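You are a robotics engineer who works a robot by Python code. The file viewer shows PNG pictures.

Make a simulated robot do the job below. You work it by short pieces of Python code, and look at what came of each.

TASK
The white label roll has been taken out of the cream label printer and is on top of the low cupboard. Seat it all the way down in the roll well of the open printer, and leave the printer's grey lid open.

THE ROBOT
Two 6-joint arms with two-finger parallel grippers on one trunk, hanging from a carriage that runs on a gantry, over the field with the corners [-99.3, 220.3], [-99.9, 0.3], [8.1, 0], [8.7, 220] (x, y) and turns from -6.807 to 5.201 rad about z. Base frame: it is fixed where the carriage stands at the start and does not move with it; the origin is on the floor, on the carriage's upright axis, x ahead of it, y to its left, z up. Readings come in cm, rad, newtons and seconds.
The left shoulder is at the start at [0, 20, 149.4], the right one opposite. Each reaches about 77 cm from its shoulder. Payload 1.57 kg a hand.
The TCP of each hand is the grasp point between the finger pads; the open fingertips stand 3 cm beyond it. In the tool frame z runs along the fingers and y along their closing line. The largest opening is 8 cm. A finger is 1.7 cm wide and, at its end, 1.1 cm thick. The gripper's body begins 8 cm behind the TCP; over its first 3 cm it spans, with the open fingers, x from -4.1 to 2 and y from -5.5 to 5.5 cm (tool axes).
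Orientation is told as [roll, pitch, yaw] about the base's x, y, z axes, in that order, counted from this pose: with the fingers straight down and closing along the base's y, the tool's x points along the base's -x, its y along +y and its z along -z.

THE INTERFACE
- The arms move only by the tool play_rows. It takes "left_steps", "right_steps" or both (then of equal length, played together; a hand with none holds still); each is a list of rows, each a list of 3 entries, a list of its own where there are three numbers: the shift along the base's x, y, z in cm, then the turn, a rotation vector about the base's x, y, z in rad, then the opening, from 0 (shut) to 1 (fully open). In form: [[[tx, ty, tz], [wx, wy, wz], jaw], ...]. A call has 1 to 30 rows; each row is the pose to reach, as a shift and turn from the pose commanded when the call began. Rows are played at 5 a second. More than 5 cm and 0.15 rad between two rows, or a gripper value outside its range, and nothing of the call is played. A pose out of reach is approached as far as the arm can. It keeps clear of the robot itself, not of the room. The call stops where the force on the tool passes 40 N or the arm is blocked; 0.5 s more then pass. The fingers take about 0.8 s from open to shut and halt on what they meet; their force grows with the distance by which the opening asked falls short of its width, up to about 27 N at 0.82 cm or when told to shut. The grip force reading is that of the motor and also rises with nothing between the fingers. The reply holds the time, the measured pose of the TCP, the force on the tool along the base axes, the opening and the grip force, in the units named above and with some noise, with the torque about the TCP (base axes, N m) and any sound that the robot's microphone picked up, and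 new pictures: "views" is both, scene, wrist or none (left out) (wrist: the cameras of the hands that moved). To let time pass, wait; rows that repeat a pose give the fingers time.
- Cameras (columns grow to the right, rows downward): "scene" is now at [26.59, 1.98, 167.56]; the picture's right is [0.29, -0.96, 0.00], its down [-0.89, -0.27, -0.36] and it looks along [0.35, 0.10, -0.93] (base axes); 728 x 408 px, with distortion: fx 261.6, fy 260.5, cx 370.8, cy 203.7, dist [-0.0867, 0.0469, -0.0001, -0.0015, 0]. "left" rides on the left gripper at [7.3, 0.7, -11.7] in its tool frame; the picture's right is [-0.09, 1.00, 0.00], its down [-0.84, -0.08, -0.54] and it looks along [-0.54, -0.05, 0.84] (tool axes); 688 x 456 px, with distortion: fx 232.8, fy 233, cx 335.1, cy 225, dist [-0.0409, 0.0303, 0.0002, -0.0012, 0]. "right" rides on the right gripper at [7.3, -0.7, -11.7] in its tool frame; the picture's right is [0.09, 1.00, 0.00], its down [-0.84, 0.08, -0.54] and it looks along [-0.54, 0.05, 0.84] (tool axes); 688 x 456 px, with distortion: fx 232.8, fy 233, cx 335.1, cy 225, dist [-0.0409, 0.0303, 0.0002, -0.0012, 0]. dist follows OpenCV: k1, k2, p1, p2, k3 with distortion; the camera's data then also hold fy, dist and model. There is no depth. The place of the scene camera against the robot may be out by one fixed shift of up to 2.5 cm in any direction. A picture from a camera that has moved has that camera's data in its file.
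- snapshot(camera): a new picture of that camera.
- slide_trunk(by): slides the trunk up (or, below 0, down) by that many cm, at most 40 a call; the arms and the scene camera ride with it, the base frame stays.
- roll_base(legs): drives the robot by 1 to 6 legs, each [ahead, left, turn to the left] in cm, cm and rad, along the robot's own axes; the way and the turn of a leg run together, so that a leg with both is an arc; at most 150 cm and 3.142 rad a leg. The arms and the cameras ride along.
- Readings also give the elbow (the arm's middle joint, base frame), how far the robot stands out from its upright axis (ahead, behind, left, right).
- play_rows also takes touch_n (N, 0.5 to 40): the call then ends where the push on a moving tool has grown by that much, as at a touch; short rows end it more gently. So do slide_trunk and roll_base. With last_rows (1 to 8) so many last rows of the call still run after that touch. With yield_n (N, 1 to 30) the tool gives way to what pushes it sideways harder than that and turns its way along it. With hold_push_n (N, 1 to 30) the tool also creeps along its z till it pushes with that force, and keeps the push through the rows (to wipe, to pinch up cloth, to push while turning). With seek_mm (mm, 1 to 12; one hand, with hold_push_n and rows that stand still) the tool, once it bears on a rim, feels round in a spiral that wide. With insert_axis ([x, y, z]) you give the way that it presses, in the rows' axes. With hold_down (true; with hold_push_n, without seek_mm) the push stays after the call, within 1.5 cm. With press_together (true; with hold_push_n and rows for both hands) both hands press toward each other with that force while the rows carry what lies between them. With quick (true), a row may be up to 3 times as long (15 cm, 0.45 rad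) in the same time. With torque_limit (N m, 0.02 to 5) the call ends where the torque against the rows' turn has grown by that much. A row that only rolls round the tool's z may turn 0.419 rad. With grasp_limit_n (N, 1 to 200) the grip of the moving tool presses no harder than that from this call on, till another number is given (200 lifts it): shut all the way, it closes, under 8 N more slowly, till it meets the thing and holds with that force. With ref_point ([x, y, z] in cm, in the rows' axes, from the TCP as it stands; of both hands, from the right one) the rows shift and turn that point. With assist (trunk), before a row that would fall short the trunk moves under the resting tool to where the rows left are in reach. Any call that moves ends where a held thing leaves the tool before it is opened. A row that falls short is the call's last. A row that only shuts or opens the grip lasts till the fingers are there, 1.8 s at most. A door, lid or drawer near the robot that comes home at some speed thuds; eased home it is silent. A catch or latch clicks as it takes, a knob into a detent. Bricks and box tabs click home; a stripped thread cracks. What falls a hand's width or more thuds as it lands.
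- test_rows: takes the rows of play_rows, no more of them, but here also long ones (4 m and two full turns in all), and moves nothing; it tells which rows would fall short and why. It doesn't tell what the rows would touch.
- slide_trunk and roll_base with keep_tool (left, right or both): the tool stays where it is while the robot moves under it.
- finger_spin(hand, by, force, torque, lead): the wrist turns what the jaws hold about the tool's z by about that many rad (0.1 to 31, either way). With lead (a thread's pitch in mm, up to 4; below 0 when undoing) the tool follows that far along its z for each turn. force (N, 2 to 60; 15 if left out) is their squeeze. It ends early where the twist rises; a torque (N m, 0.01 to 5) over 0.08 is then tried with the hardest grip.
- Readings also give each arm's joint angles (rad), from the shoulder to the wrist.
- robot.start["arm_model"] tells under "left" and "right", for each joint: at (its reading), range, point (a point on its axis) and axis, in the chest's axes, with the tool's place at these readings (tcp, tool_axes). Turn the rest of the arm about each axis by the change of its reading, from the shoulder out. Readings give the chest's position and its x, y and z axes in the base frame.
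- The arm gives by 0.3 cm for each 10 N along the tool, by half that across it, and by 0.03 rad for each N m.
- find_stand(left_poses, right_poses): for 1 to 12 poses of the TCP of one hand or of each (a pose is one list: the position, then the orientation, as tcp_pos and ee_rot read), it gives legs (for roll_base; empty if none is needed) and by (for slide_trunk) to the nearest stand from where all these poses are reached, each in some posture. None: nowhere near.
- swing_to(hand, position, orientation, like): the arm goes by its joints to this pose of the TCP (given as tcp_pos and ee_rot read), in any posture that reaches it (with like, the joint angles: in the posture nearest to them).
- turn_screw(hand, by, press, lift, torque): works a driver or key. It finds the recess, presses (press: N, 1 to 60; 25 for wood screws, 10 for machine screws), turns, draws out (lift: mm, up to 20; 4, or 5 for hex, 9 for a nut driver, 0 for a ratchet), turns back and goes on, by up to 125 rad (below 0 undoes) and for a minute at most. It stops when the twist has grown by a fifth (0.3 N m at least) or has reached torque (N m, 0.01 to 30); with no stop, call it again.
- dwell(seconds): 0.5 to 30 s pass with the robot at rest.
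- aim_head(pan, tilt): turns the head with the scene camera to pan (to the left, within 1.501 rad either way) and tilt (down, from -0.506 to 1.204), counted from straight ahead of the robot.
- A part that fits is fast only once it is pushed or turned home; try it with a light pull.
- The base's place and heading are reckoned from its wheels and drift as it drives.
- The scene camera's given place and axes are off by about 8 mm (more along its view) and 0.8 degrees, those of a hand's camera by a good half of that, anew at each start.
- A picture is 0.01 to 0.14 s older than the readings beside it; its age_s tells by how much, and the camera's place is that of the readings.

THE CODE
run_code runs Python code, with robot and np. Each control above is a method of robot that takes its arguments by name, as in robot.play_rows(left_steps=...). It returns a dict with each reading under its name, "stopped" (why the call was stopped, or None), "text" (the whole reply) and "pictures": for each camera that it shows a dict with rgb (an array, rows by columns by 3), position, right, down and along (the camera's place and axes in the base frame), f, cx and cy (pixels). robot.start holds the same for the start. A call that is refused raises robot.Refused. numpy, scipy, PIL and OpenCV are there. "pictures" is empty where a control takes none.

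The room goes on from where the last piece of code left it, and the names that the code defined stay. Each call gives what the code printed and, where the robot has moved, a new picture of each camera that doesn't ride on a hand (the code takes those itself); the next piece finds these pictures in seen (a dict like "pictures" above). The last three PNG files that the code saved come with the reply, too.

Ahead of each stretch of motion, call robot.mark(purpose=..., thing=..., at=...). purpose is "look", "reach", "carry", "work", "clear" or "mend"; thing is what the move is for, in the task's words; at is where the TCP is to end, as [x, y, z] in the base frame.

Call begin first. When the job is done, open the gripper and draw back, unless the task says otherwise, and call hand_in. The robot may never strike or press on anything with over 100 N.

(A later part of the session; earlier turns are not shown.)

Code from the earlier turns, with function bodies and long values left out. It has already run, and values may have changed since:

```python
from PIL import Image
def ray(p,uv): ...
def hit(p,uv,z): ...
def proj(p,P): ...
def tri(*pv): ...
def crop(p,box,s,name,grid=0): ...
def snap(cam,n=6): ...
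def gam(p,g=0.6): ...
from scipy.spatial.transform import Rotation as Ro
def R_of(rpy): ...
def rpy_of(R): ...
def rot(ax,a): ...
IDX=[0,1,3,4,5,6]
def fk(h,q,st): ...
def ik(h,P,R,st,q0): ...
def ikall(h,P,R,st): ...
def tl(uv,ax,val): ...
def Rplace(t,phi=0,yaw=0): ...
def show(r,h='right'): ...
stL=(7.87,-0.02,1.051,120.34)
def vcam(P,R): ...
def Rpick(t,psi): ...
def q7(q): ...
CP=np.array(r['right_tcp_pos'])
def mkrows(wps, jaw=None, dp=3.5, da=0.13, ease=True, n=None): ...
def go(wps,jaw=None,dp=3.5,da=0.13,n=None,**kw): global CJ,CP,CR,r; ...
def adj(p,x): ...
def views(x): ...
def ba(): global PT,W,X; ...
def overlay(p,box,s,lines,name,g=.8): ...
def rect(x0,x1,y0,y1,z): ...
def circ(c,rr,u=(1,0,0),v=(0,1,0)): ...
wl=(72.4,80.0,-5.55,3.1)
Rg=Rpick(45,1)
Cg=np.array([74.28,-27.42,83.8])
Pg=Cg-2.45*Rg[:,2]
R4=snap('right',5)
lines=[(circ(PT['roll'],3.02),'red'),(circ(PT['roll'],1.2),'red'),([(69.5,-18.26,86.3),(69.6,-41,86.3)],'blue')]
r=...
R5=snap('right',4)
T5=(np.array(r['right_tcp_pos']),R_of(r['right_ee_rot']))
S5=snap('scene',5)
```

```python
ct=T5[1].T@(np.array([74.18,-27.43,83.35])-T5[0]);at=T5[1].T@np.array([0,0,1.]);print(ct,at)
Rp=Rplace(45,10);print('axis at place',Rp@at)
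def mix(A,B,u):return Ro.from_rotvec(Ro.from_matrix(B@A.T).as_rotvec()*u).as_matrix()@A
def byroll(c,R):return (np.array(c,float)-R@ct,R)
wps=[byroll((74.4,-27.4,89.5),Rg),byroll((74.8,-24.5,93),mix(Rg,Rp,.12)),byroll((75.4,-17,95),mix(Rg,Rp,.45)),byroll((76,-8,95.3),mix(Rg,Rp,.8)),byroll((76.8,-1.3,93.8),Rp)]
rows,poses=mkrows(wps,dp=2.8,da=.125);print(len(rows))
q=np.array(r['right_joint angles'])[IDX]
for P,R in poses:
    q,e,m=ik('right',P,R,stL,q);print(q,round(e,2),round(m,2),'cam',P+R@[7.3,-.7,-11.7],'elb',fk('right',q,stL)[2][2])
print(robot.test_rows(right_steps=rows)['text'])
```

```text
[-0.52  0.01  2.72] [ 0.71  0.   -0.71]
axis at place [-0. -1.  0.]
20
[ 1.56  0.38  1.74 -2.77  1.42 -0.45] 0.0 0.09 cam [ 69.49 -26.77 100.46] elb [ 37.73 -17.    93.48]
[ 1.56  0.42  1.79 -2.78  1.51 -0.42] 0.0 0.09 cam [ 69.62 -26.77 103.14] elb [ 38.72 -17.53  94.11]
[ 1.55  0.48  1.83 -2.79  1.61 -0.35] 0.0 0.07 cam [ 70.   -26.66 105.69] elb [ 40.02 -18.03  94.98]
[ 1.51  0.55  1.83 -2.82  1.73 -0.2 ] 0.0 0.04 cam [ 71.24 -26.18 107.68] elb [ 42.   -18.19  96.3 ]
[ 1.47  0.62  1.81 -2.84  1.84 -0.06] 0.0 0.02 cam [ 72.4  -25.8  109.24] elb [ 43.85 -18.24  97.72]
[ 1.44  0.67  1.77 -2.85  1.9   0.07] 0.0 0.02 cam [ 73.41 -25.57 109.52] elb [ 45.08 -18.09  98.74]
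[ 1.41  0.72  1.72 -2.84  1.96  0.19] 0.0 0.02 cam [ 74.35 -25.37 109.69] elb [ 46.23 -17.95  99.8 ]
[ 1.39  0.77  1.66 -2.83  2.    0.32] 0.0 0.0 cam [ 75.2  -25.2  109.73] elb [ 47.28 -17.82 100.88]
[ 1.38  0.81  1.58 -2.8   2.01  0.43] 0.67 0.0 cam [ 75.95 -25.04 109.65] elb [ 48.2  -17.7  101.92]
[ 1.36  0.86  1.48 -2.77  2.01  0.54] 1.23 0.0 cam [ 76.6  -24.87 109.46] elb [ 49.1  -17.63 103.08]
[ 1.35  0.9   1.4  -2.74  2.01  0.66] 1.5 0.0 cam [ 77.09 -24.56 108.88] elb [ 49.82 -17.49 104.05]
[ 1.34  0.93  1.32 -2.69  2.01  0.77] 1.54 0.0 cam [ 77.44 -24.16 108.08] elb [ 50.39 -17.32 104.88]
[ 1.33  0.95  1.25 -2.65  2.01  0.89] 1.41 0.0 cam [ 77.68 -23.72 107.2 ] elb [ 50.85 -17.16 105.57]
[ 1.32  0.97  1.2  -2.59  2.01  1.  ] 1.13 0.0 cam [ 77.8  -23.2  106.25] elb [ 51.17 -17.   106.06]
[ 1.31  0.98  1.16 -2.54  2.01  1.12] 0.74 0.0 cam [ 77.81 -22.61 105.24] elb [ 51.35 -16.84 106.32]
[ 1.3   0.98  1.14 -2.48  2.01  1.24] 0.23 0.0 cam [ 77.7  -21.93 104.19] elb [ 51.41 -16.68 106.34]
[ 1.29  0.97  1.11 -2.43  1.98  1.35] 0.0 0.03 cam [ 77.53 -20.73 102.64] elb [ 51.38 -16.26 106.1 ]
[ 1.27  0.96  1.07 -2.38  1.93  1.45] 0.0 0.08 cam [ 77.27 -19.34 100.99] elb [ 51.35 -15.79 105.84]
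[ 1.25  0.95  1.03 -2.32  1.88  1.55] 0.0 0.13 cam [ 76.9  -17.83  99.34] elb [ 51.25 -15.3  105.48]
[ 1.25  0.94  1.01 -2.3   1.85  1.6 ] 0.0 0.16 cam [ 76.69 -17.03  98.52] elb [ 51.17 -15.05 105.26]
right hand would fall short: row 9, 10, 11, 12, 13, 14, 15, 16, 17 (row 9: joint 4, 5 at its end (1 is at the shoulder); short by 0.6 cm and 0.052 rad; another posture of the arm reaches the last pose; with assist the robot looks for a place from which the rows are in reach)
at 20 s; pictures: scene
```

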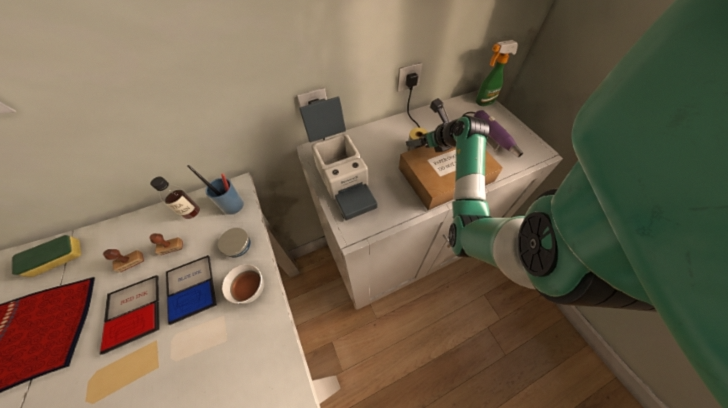

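```python
qa=ik('right',*wps[0],stL,np.array(r['right_joint angles'])[IDX])[0];qb=ik('right',*wps[-1],stL,q)[0]
Rj=lambda u:Ro.from_matrix(fk('right',qa+(qb-qa)*u,stL)[1]).as_matrix()
wps=[byroll((74.4,-27.4,89.5),Rg),byroll((74.9,-24.5,92.8),Rj(.12)),byroll((75.5,-17,94.8),Rj(.42)),byroll((76.2,-8,95.2),Rj(.78)),byroll((76.8,-1.3,93.8),Rp)]
rows,poses=mkrows(wps,dp=2.8,da=.125);print(len(rows))
q=np.array(r['right_joint angles'])[IDX];ms=[]
for P,R in poses:
    q,e,m=ik('right',P,R,stL,q);ms.append(m)
print(np.array(ms))
t=robot.test_rows(right_steps=rows)['text'];print(t)
if t.startswith('every row'):
    robot.mark(purpose='carry',thing='white label roll',at=byroll((76.9,-1.2,89.7),Rp)[0].tolist())
    go(wps,dp=2.8,da=.125)
    R6=snap('right',4);T6=(np.array(r['right_tcp_pos']),R_of(r['right_ee_rot']));S6=snap('scene',6)
    wl=(72.5,80.45,-5.5,3.1)
    def rolllines(T):
        c=T[0]+T[1]@ct;a=T[1]@at;u=T[1][:,1];v=np.cross(a,u)
        return [(circ(c+3.1*a,3,u,v),'lime'),(circ(c-3.1*a,3,u,v),'lime')]
    L=[(rect(*wl,88.8),'red')]+rolllines(T6)
    Image.fromarray(R6['rgb']).save('r.png')
    overlay(adj(R6,X[:6]),(200,20,480,280),4,L,'a.png')
    def sadj(p):
        q=adj(p,X[6:12]);q['position']=q['position']+X[12:15];return q
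    overlay(sadj(S6),(290,85,400,195),10,L,'l.png')
```

```text
20
[0.09 0.09 0.09 0.13 0.16 0.19 0.16 0.13 0.11 0.1  0.08 0.06 0.06 0.06
 0.07 0.08 0.09 0.11 0.14 0.16]
every row is in reach
stopped None
  clock 25.0
  right_tcp_pos [76.59, -3.48, 95.26]
  right_ee_rot [-0.237, -0.77, 1.739]
  right_contact_force [0.5, 0.4, -1.5]
  right_wrist_torque [0.01, 0.06, 0.0]
  right_grip_width 5.91
  right_finger_force 21.7
  right_joint angles [1.244, 0.953, 0.0, 0.99, -2.304, 1.845, 1.588]
  right_elbow [51.24, -14.95, 105.46]
  robot x, y, heading [7.5, -0.26, 1.053]
  chest position [7.67, -0.0, 120.36]
  cmd [76.54 -3.6  95.33]
at 25 s; pictures: scene, r.png, a.png, l.png
```

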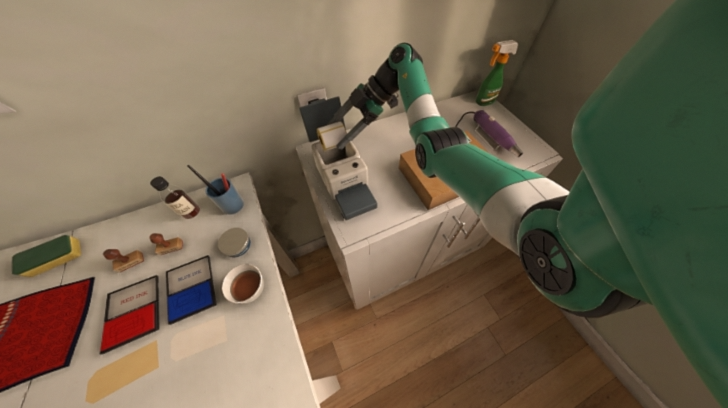

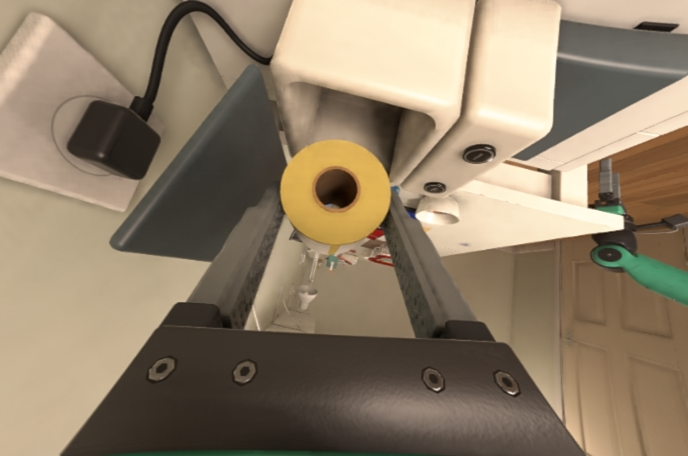

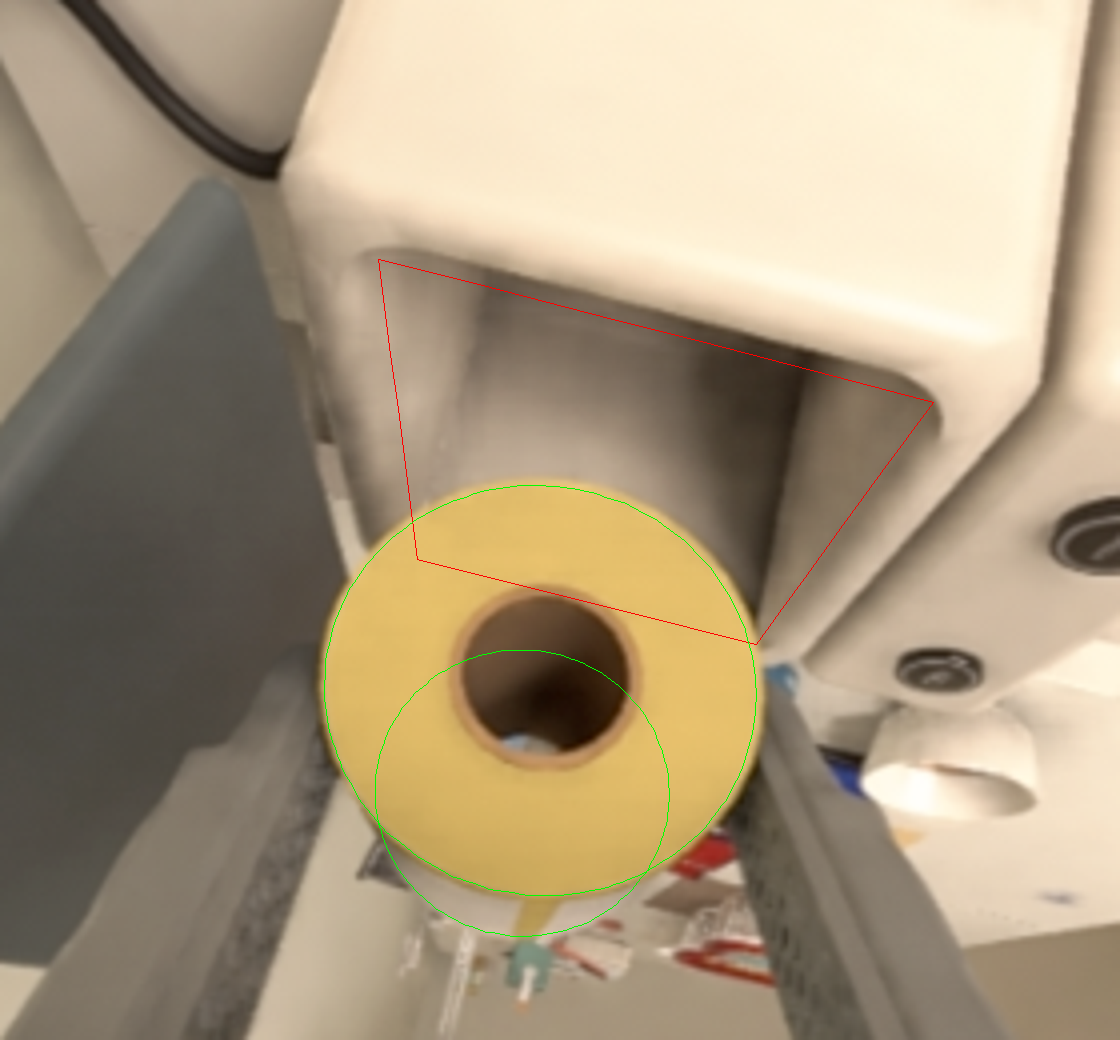

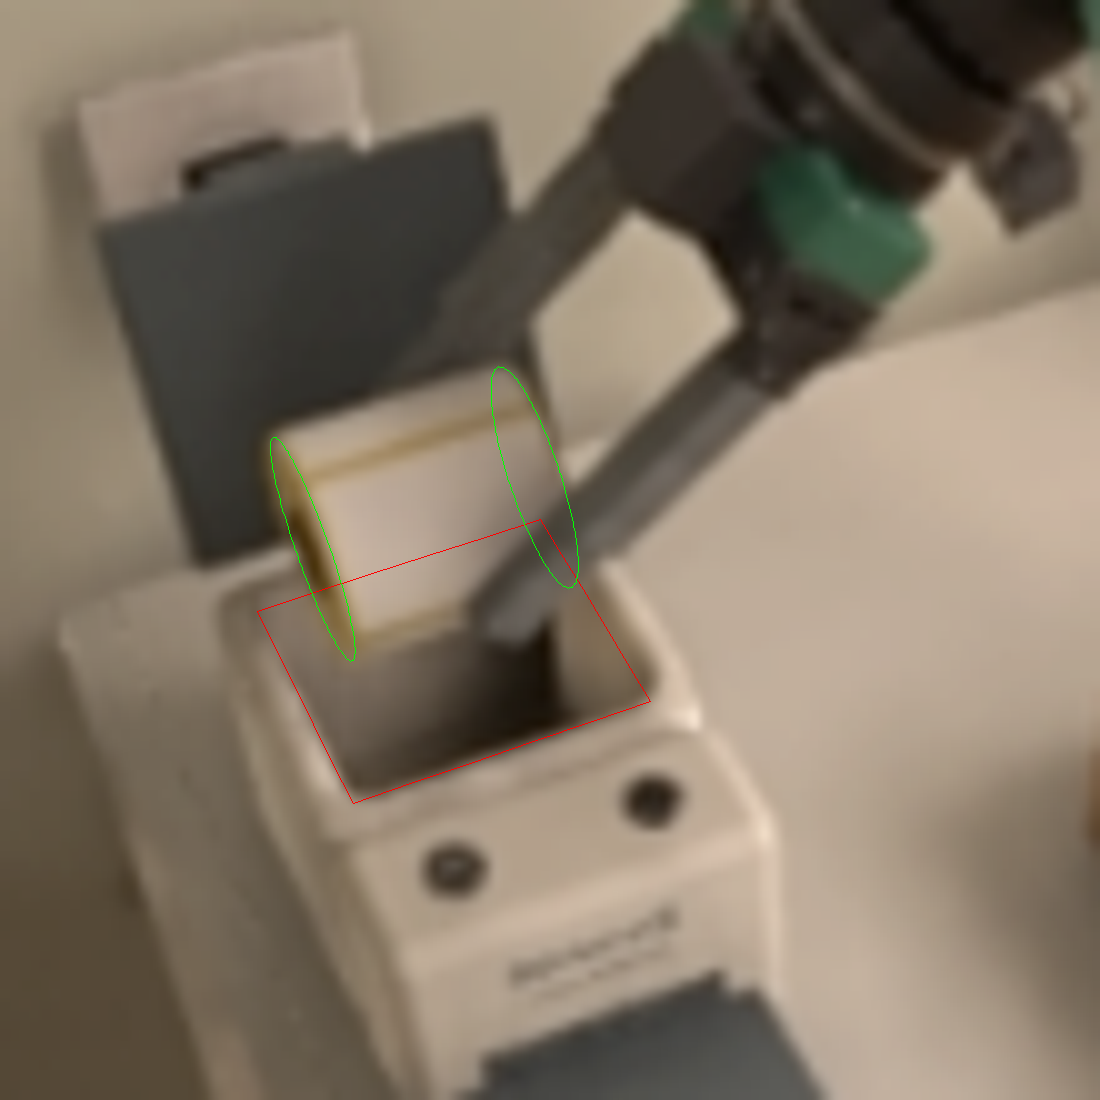

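```python
Pp=byroll((76.85,-1.3,89.55),Rp)[0]
go([(Pp,Rp)],dp=0.6,touch_n=3.5)
print(r['text'].split('\n')[0:2], [l for l in r['text'].split('\n') if 'sound' in l])
R7=snap('right',4);T7=(np.array(r['right_tcp_pos']),R_of(r['right_ee_rot']));S7=snap('scene',6)
print('roll centre',T7[0]+T7[1]@ct)
L=[(rect(*wl,88.8),'red')]
overlay(adj(R7,X[:6]),(200,90,480,300),5,L,'a.png')
overlay(sadj(S7),(290,85,400,195),10,L,'l.png')
```

```text
stopped None
  clock 27.2
  right_tcp_pos [76.7, -3.63, 91.05]
  right_ee_rot [-0.237, -0.77, 1.739]
  right_contact_force [0.1, -0.3, -1.5]
  right_wrist_torque [-0.01, 0.01, 0.0]
  right_grip_width 5.91
  right_finger_force 20.9
  right_joint angles [1.244, 0.925, 0.0, 0.873, -2.328, 1.747, 1.477]
  right_elbow [50.74, -14.85, 104.67]
  robot x, y, heading [7.5, -0.26, 1.053]
  chest position [7.67, -0.0, 120.36]
  cmd [76.59 -3.6  91.08]
['clock: 27.2', 'left_tcp_pos: [6.44, 37.72, 54.92]'] []
roll centre [76.95 -1.34 89.51]
at 27 s; pictures: scene, a.png, l.png
```

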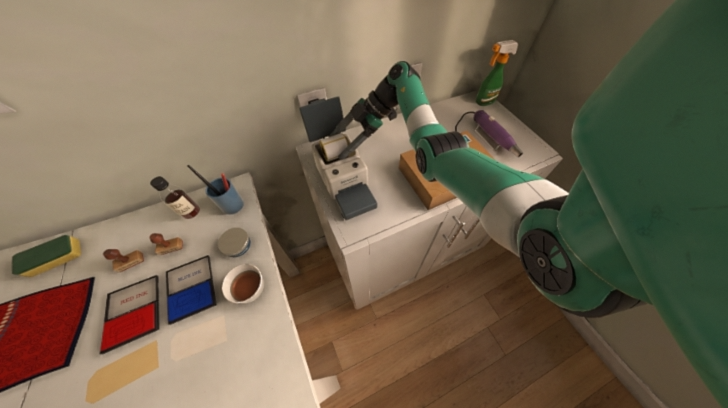

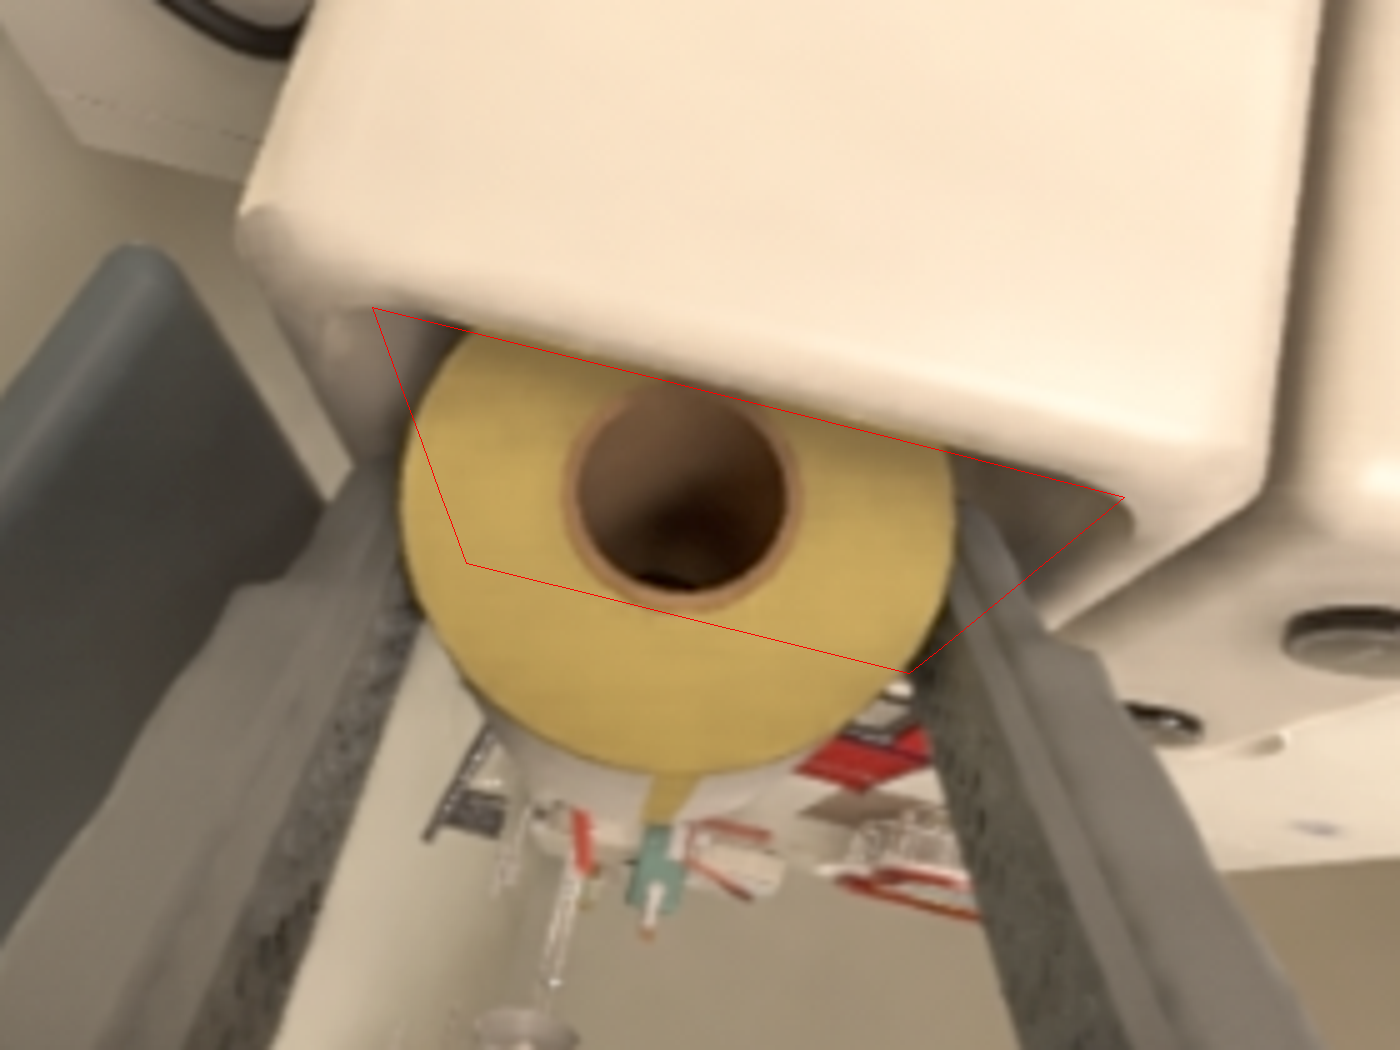

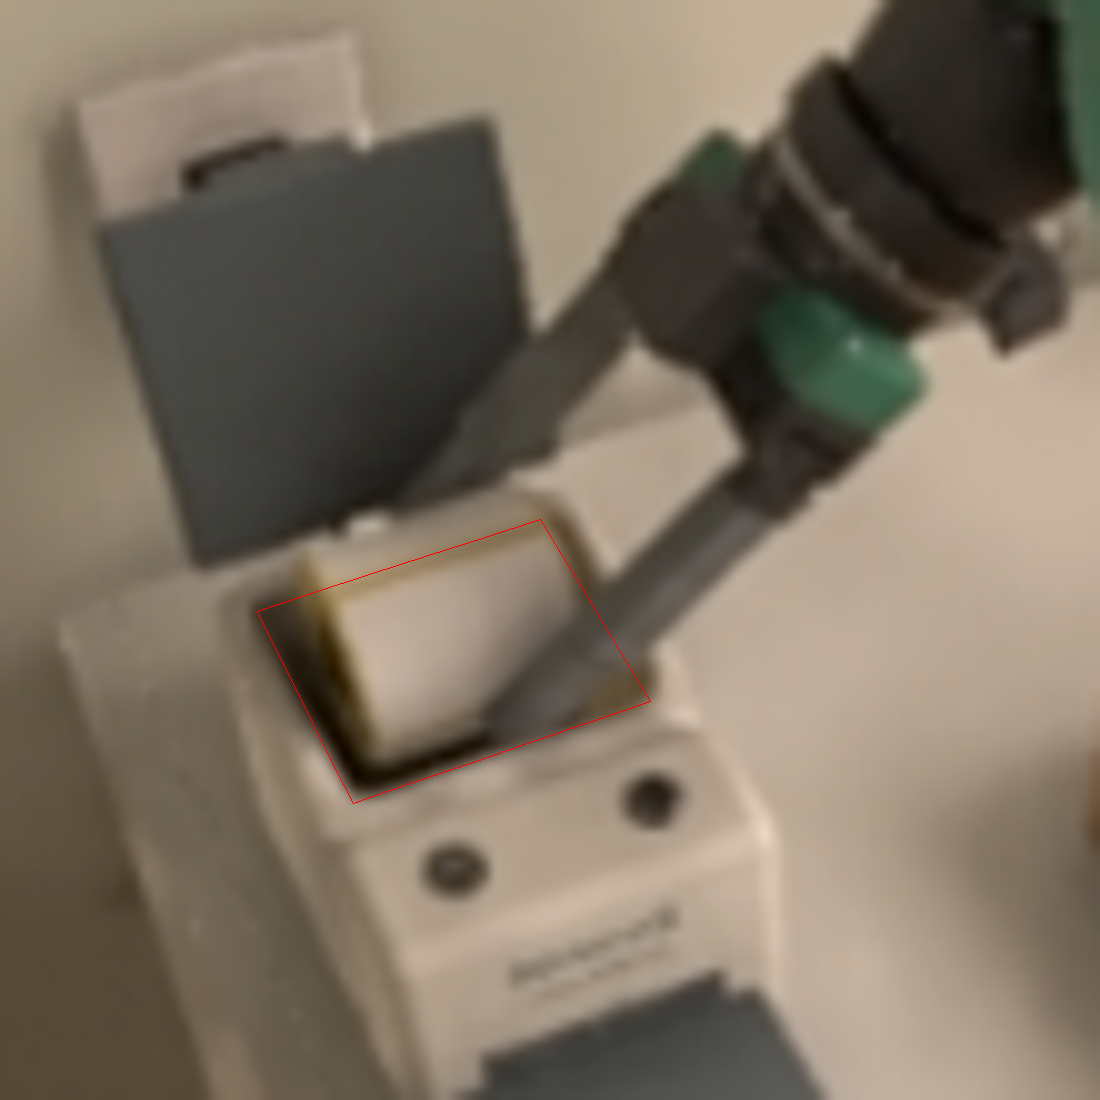

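```python
robot.mark(purpose='clear',thing='white label roll',at=[72,-13,99])
r=robot.play_rows(right_steps=[[[0,0,0],[0,0,0],0.825]]);CJ=.825;print(r['text'])
R8=snap('right',3);S8=snap('scene',6)
overlay(adj(R8,X[:6]),(200,90,480,300),4,L,'a.png')
overlay(sadj(S8),(290,85,400,195),10,L,'l.png')
```

```text
clock: 27.7
left_tcp_pos: [6.47, 37.71, 54.92]
left_ee_rot: [0.0, 0.0, 1.051]
left_contact_force: [0.9, 0.3, 0.0]
left_mean force: [-0.26, -0.25, 0.45]
left_wrist_torque: [-0.01, 0.01, 0.05]
left_grip_width: 8.03
left_finger_force: 0.1
left_joint angles: [0.0, 0.396, 0.0, 0.56, 0.0, -0.956, 0.0]
left_elbow: [-2.09, 22.43, 93.72]
right_tcp_pos: [76.75, -3.65, 91.07]
right_ee_rot: [-0.231, -0.775, 1.734]
right_contact_force: [0.9, 0.8, 0.5]
right_mean force: [-0.04, -0.1, 0.04]
right_wrist_torque: [0.03, -0.05, 0.02]
right_grip_width: 6.62
right_finger_force: 0.1
right_joint angles: [1.246, 0.932, 0.0, 0.855, -2.327, 1.745, 1.473]
right_elbow: [50.77, -15.03, 104.93]
right joints allow a turn about the tool's z of: [1.396, -4.363]
trunk travel left (down, up): [-28.3, 35.3]
robot x, y, heading: [7.5, -0.26, 1.053]
stands out: [36.1, 9.4, 26.3, 72.6]
chest position: [7.69, -0.0, 120.36]
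chest axes: [[0.4966, 0.868, 0.0], [-0.868, 0.4966, -0.0001], [-0.0001, 0.0, 1.0]]
head pan, tilt: [-1.501, 0.998]
at 28 s; pictures: scene, a.png, l.png
```

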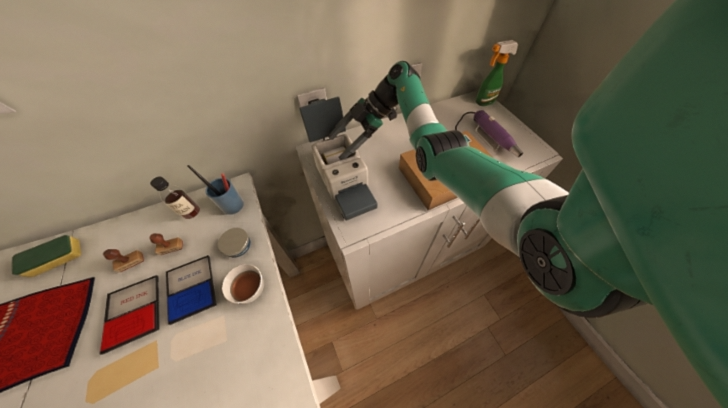

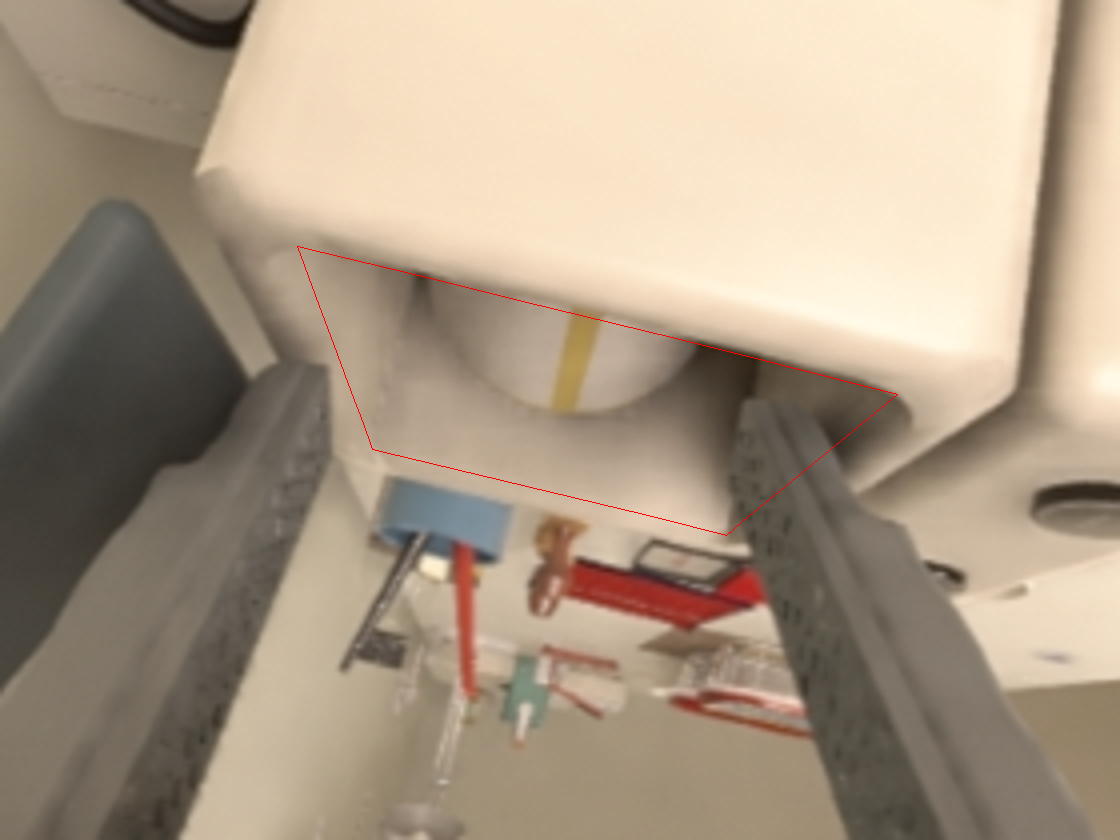

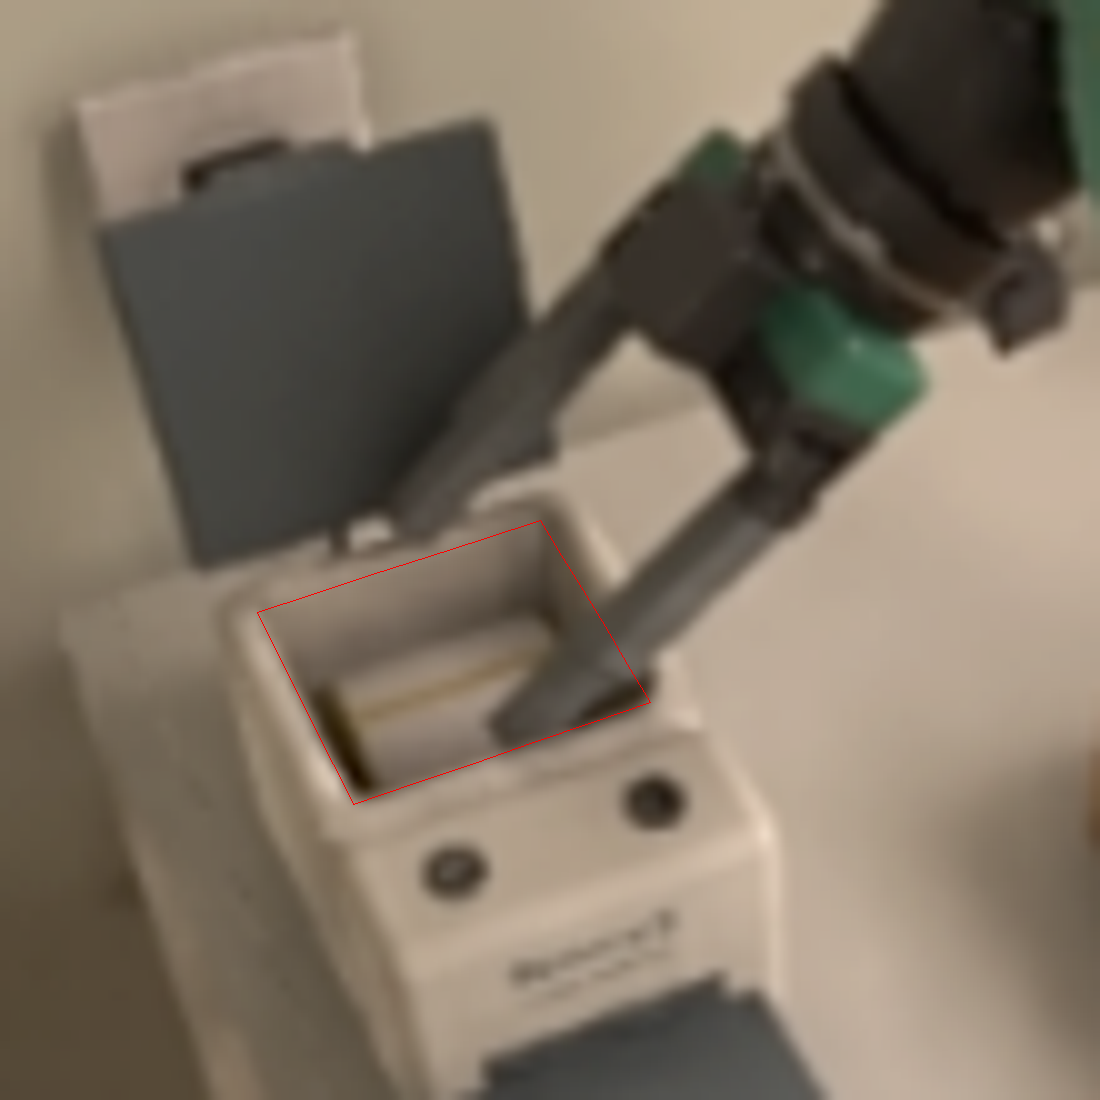

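```python
Re=Rplace(48,18)
wps=[(CP+[-.4,-1.2,3.],Rp),(np.array([73.5,-12,101.]),Re)]
rows,poses=mkrows(wps,dp=2.8)
for i,row in enumerate(rows): row[2]=float(np.interp(i,[1,4],[.825,1]))
t=robot.test_rows(right_steps=rows)['text'];print(t)
if t.startswith('every row'):
    robot.mark(purpose='clear',thing='white label roll',at=[73.5,-12,101])
    r=robot.play_rows(right_steps=rows);show(r);CP,CR=poses[-1];CJ=1
    R9=snap('right',4);S9=snap('scene',6)
    c=np.array([76.9,-1.3,84.35])
    L=[(rect(*wl,88.8),'red')]+[(circ(c+[0,s*3.1,0],3,(1,0,0),(0,0,1)),'lime') for s in(-1,1)]
    Image.fromarray(R9['rgb']).save('r.png')
    overlay(adj(R9,X[:6]),(220,60,420,220),6,L,'a.png')
    overlay(sadj(S9),(290,85,400,195),10,L,'l.png')
```

```text
right hand would fall short: row 6 (row 6: joint 5 at its end (1 is at the shoulder); short by 1.2 cm and 0.017 rad; the last pose is in reach with the trunk moved by 5.0 cm; with assist the robot looks for a place from which the rows are in reach)
at 28 s; pictures: scene
```

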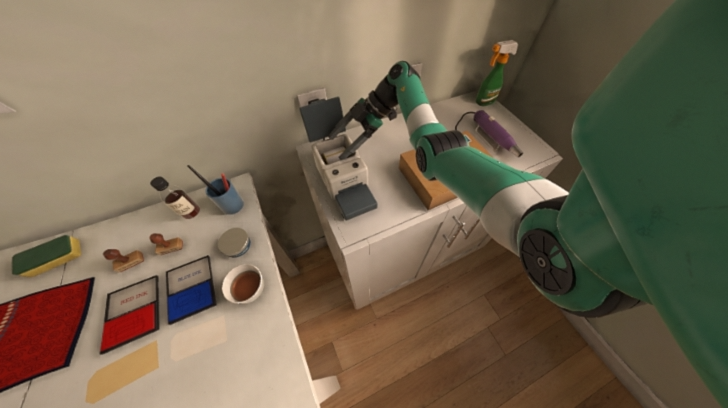

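```python
Re=Rplace(48,20,-14)
wps=[(CP+[-.4,-1.2,3.],Rp),(np.array([73.,-11,102.]),Re)]
rows,poses=mkrows(wps,dp=2.8)
for i,row in enumerate(rows): row[2]=float(np.interp(i,[1,4],[.825,1]))
t=robot.test_rows(right_steps=rows)['text'];print(t)
if t.startswith('every row'):
    robot.mark(purpose='clear',thing='white label roll',at=[73,-11,102])
    r=robot.play_rows(right_steps=rows);show(r);CP,CR=poses[-1];CJ=1
    R9=snap('right',4);S9=snap('scene',6)
    c=np.array([76.9,-1.3,84.35])
    L=[(rect(*wl,88.8),'red')]+[(circ(c+[0,s*3.1,0],3,(1,0,0),(0,0,1)),'lime') for s in(-1,1)]
    Image.fromarray(R9['rgb']).save('r.png')
    u=proj(adj(R9,X[:6]),c)[0].astype(int)
    overlay(adj(R9,X[:6]),(u[0]-90,u[1]-60,u[0]+90,u[1]+90),6,L,'a.png')
    overlay(sadj(S9),(290,85,400,195),10,L,'l.png')
```

```text
every row is in reach
stopped None
  clock 29.5
  right_tcp_pos [72.9, -10.98, 101.83]
  right_ee_rot [-0.488, -0.778, 1.686]
  right_contact_force [0.1, 0.3, -0.2]
  right_wrist_torque [0.02, -0.01, -0.01]
  right_grip_width 8.01
  right_finger_force 0.0
  right_joint angles [1.443, 0.778, 0.0, 1.613, -2.155, 1.969, 1.876]
  right_elbow [47.15, -18.88, 100.94]
  robot x, y, heading [7.5, -0.26, 1.053]
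  chest position [7.68, 0.01, 120.36]
at 30 s; pictures: scene, r.png, a.png, l.png
```

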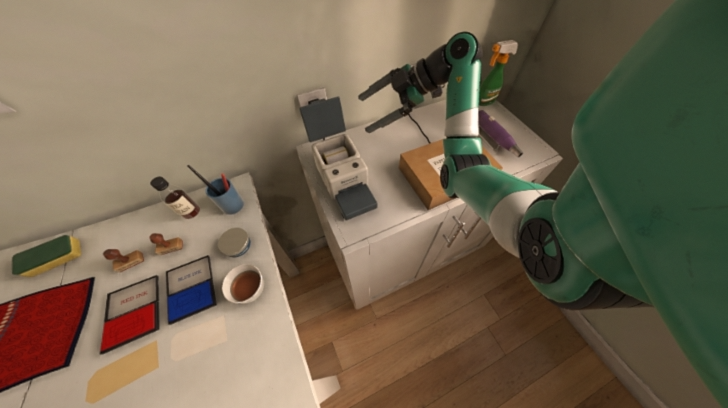

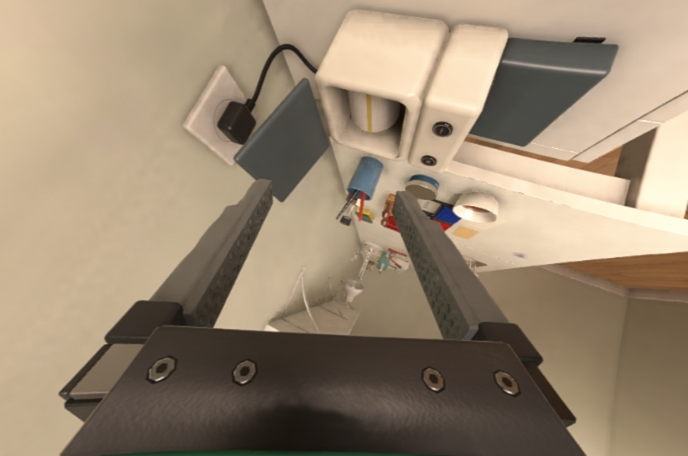

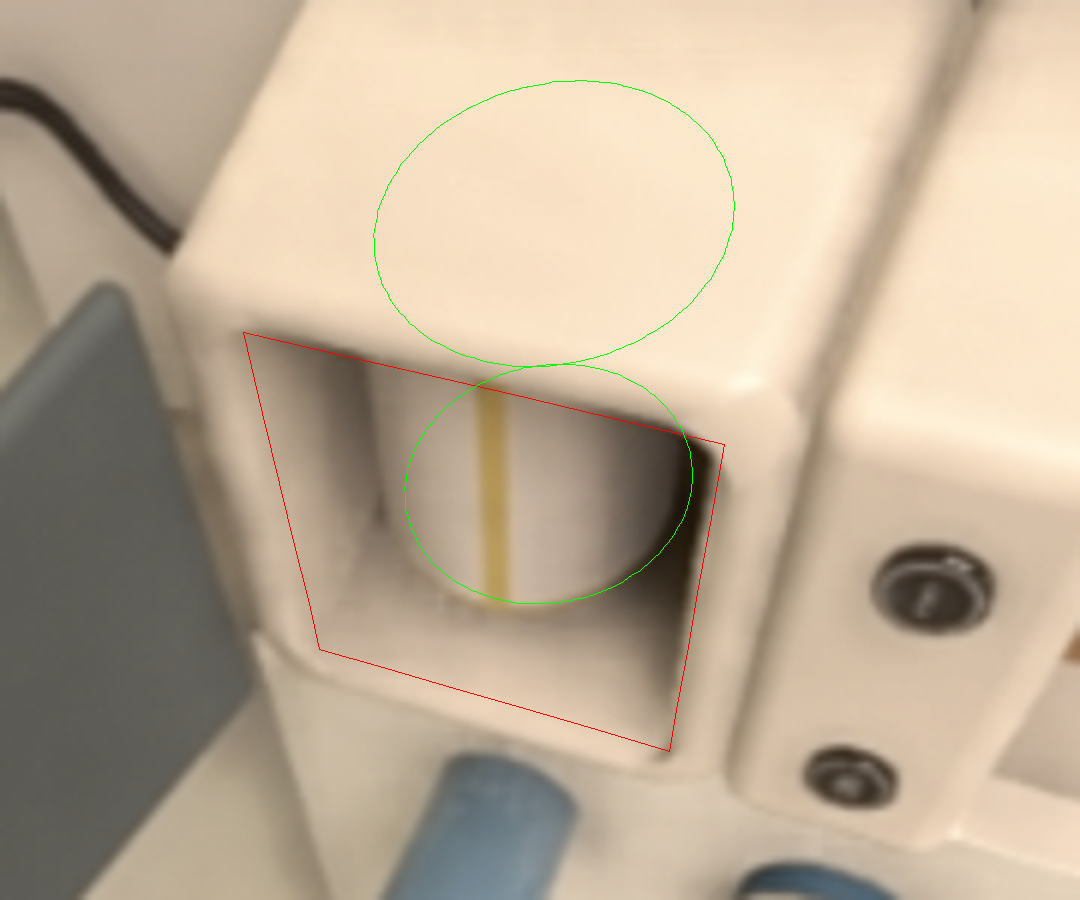

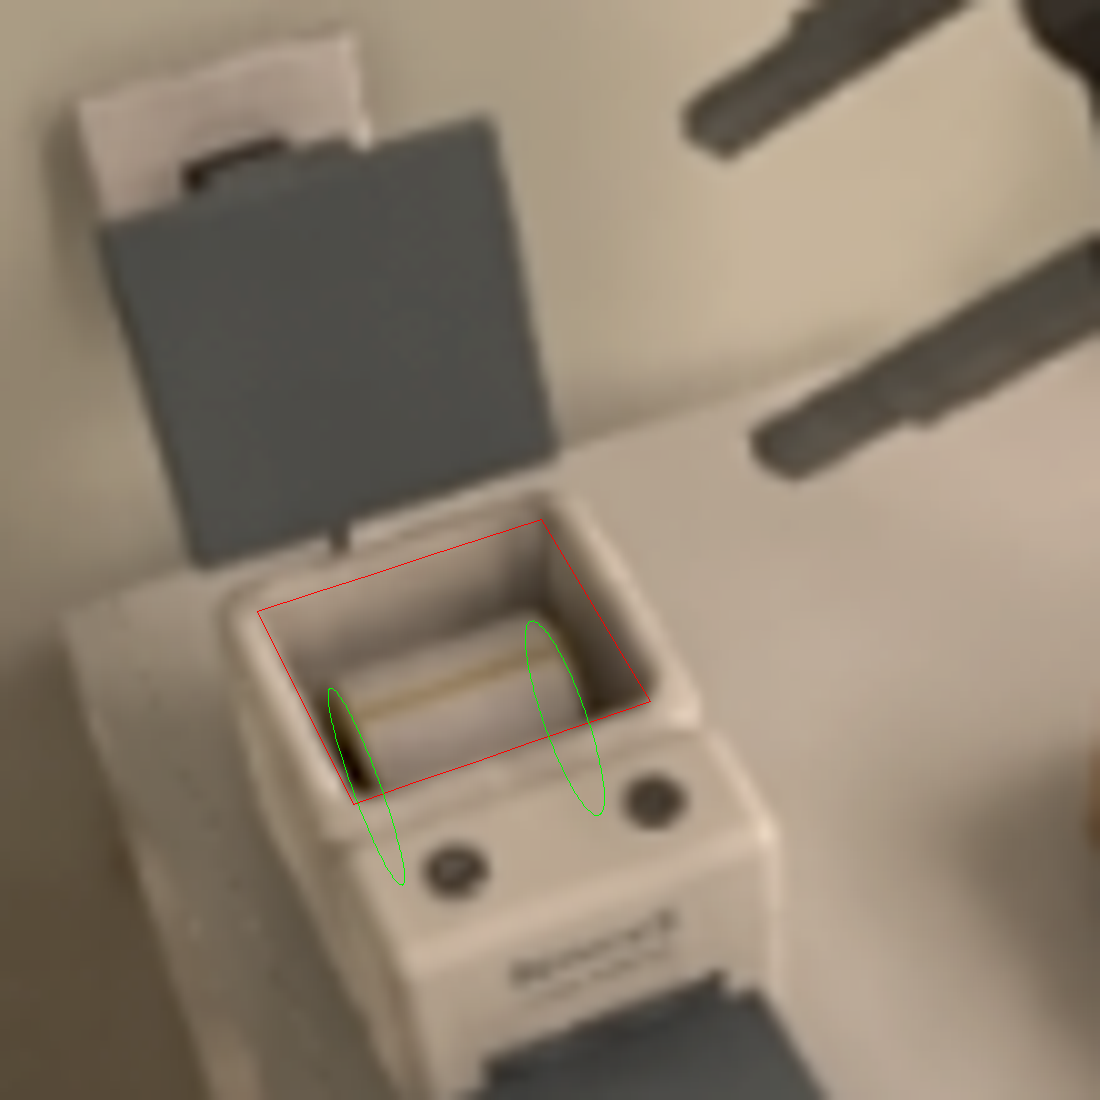

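Request:
hand_in()

```text
Handed in.
```

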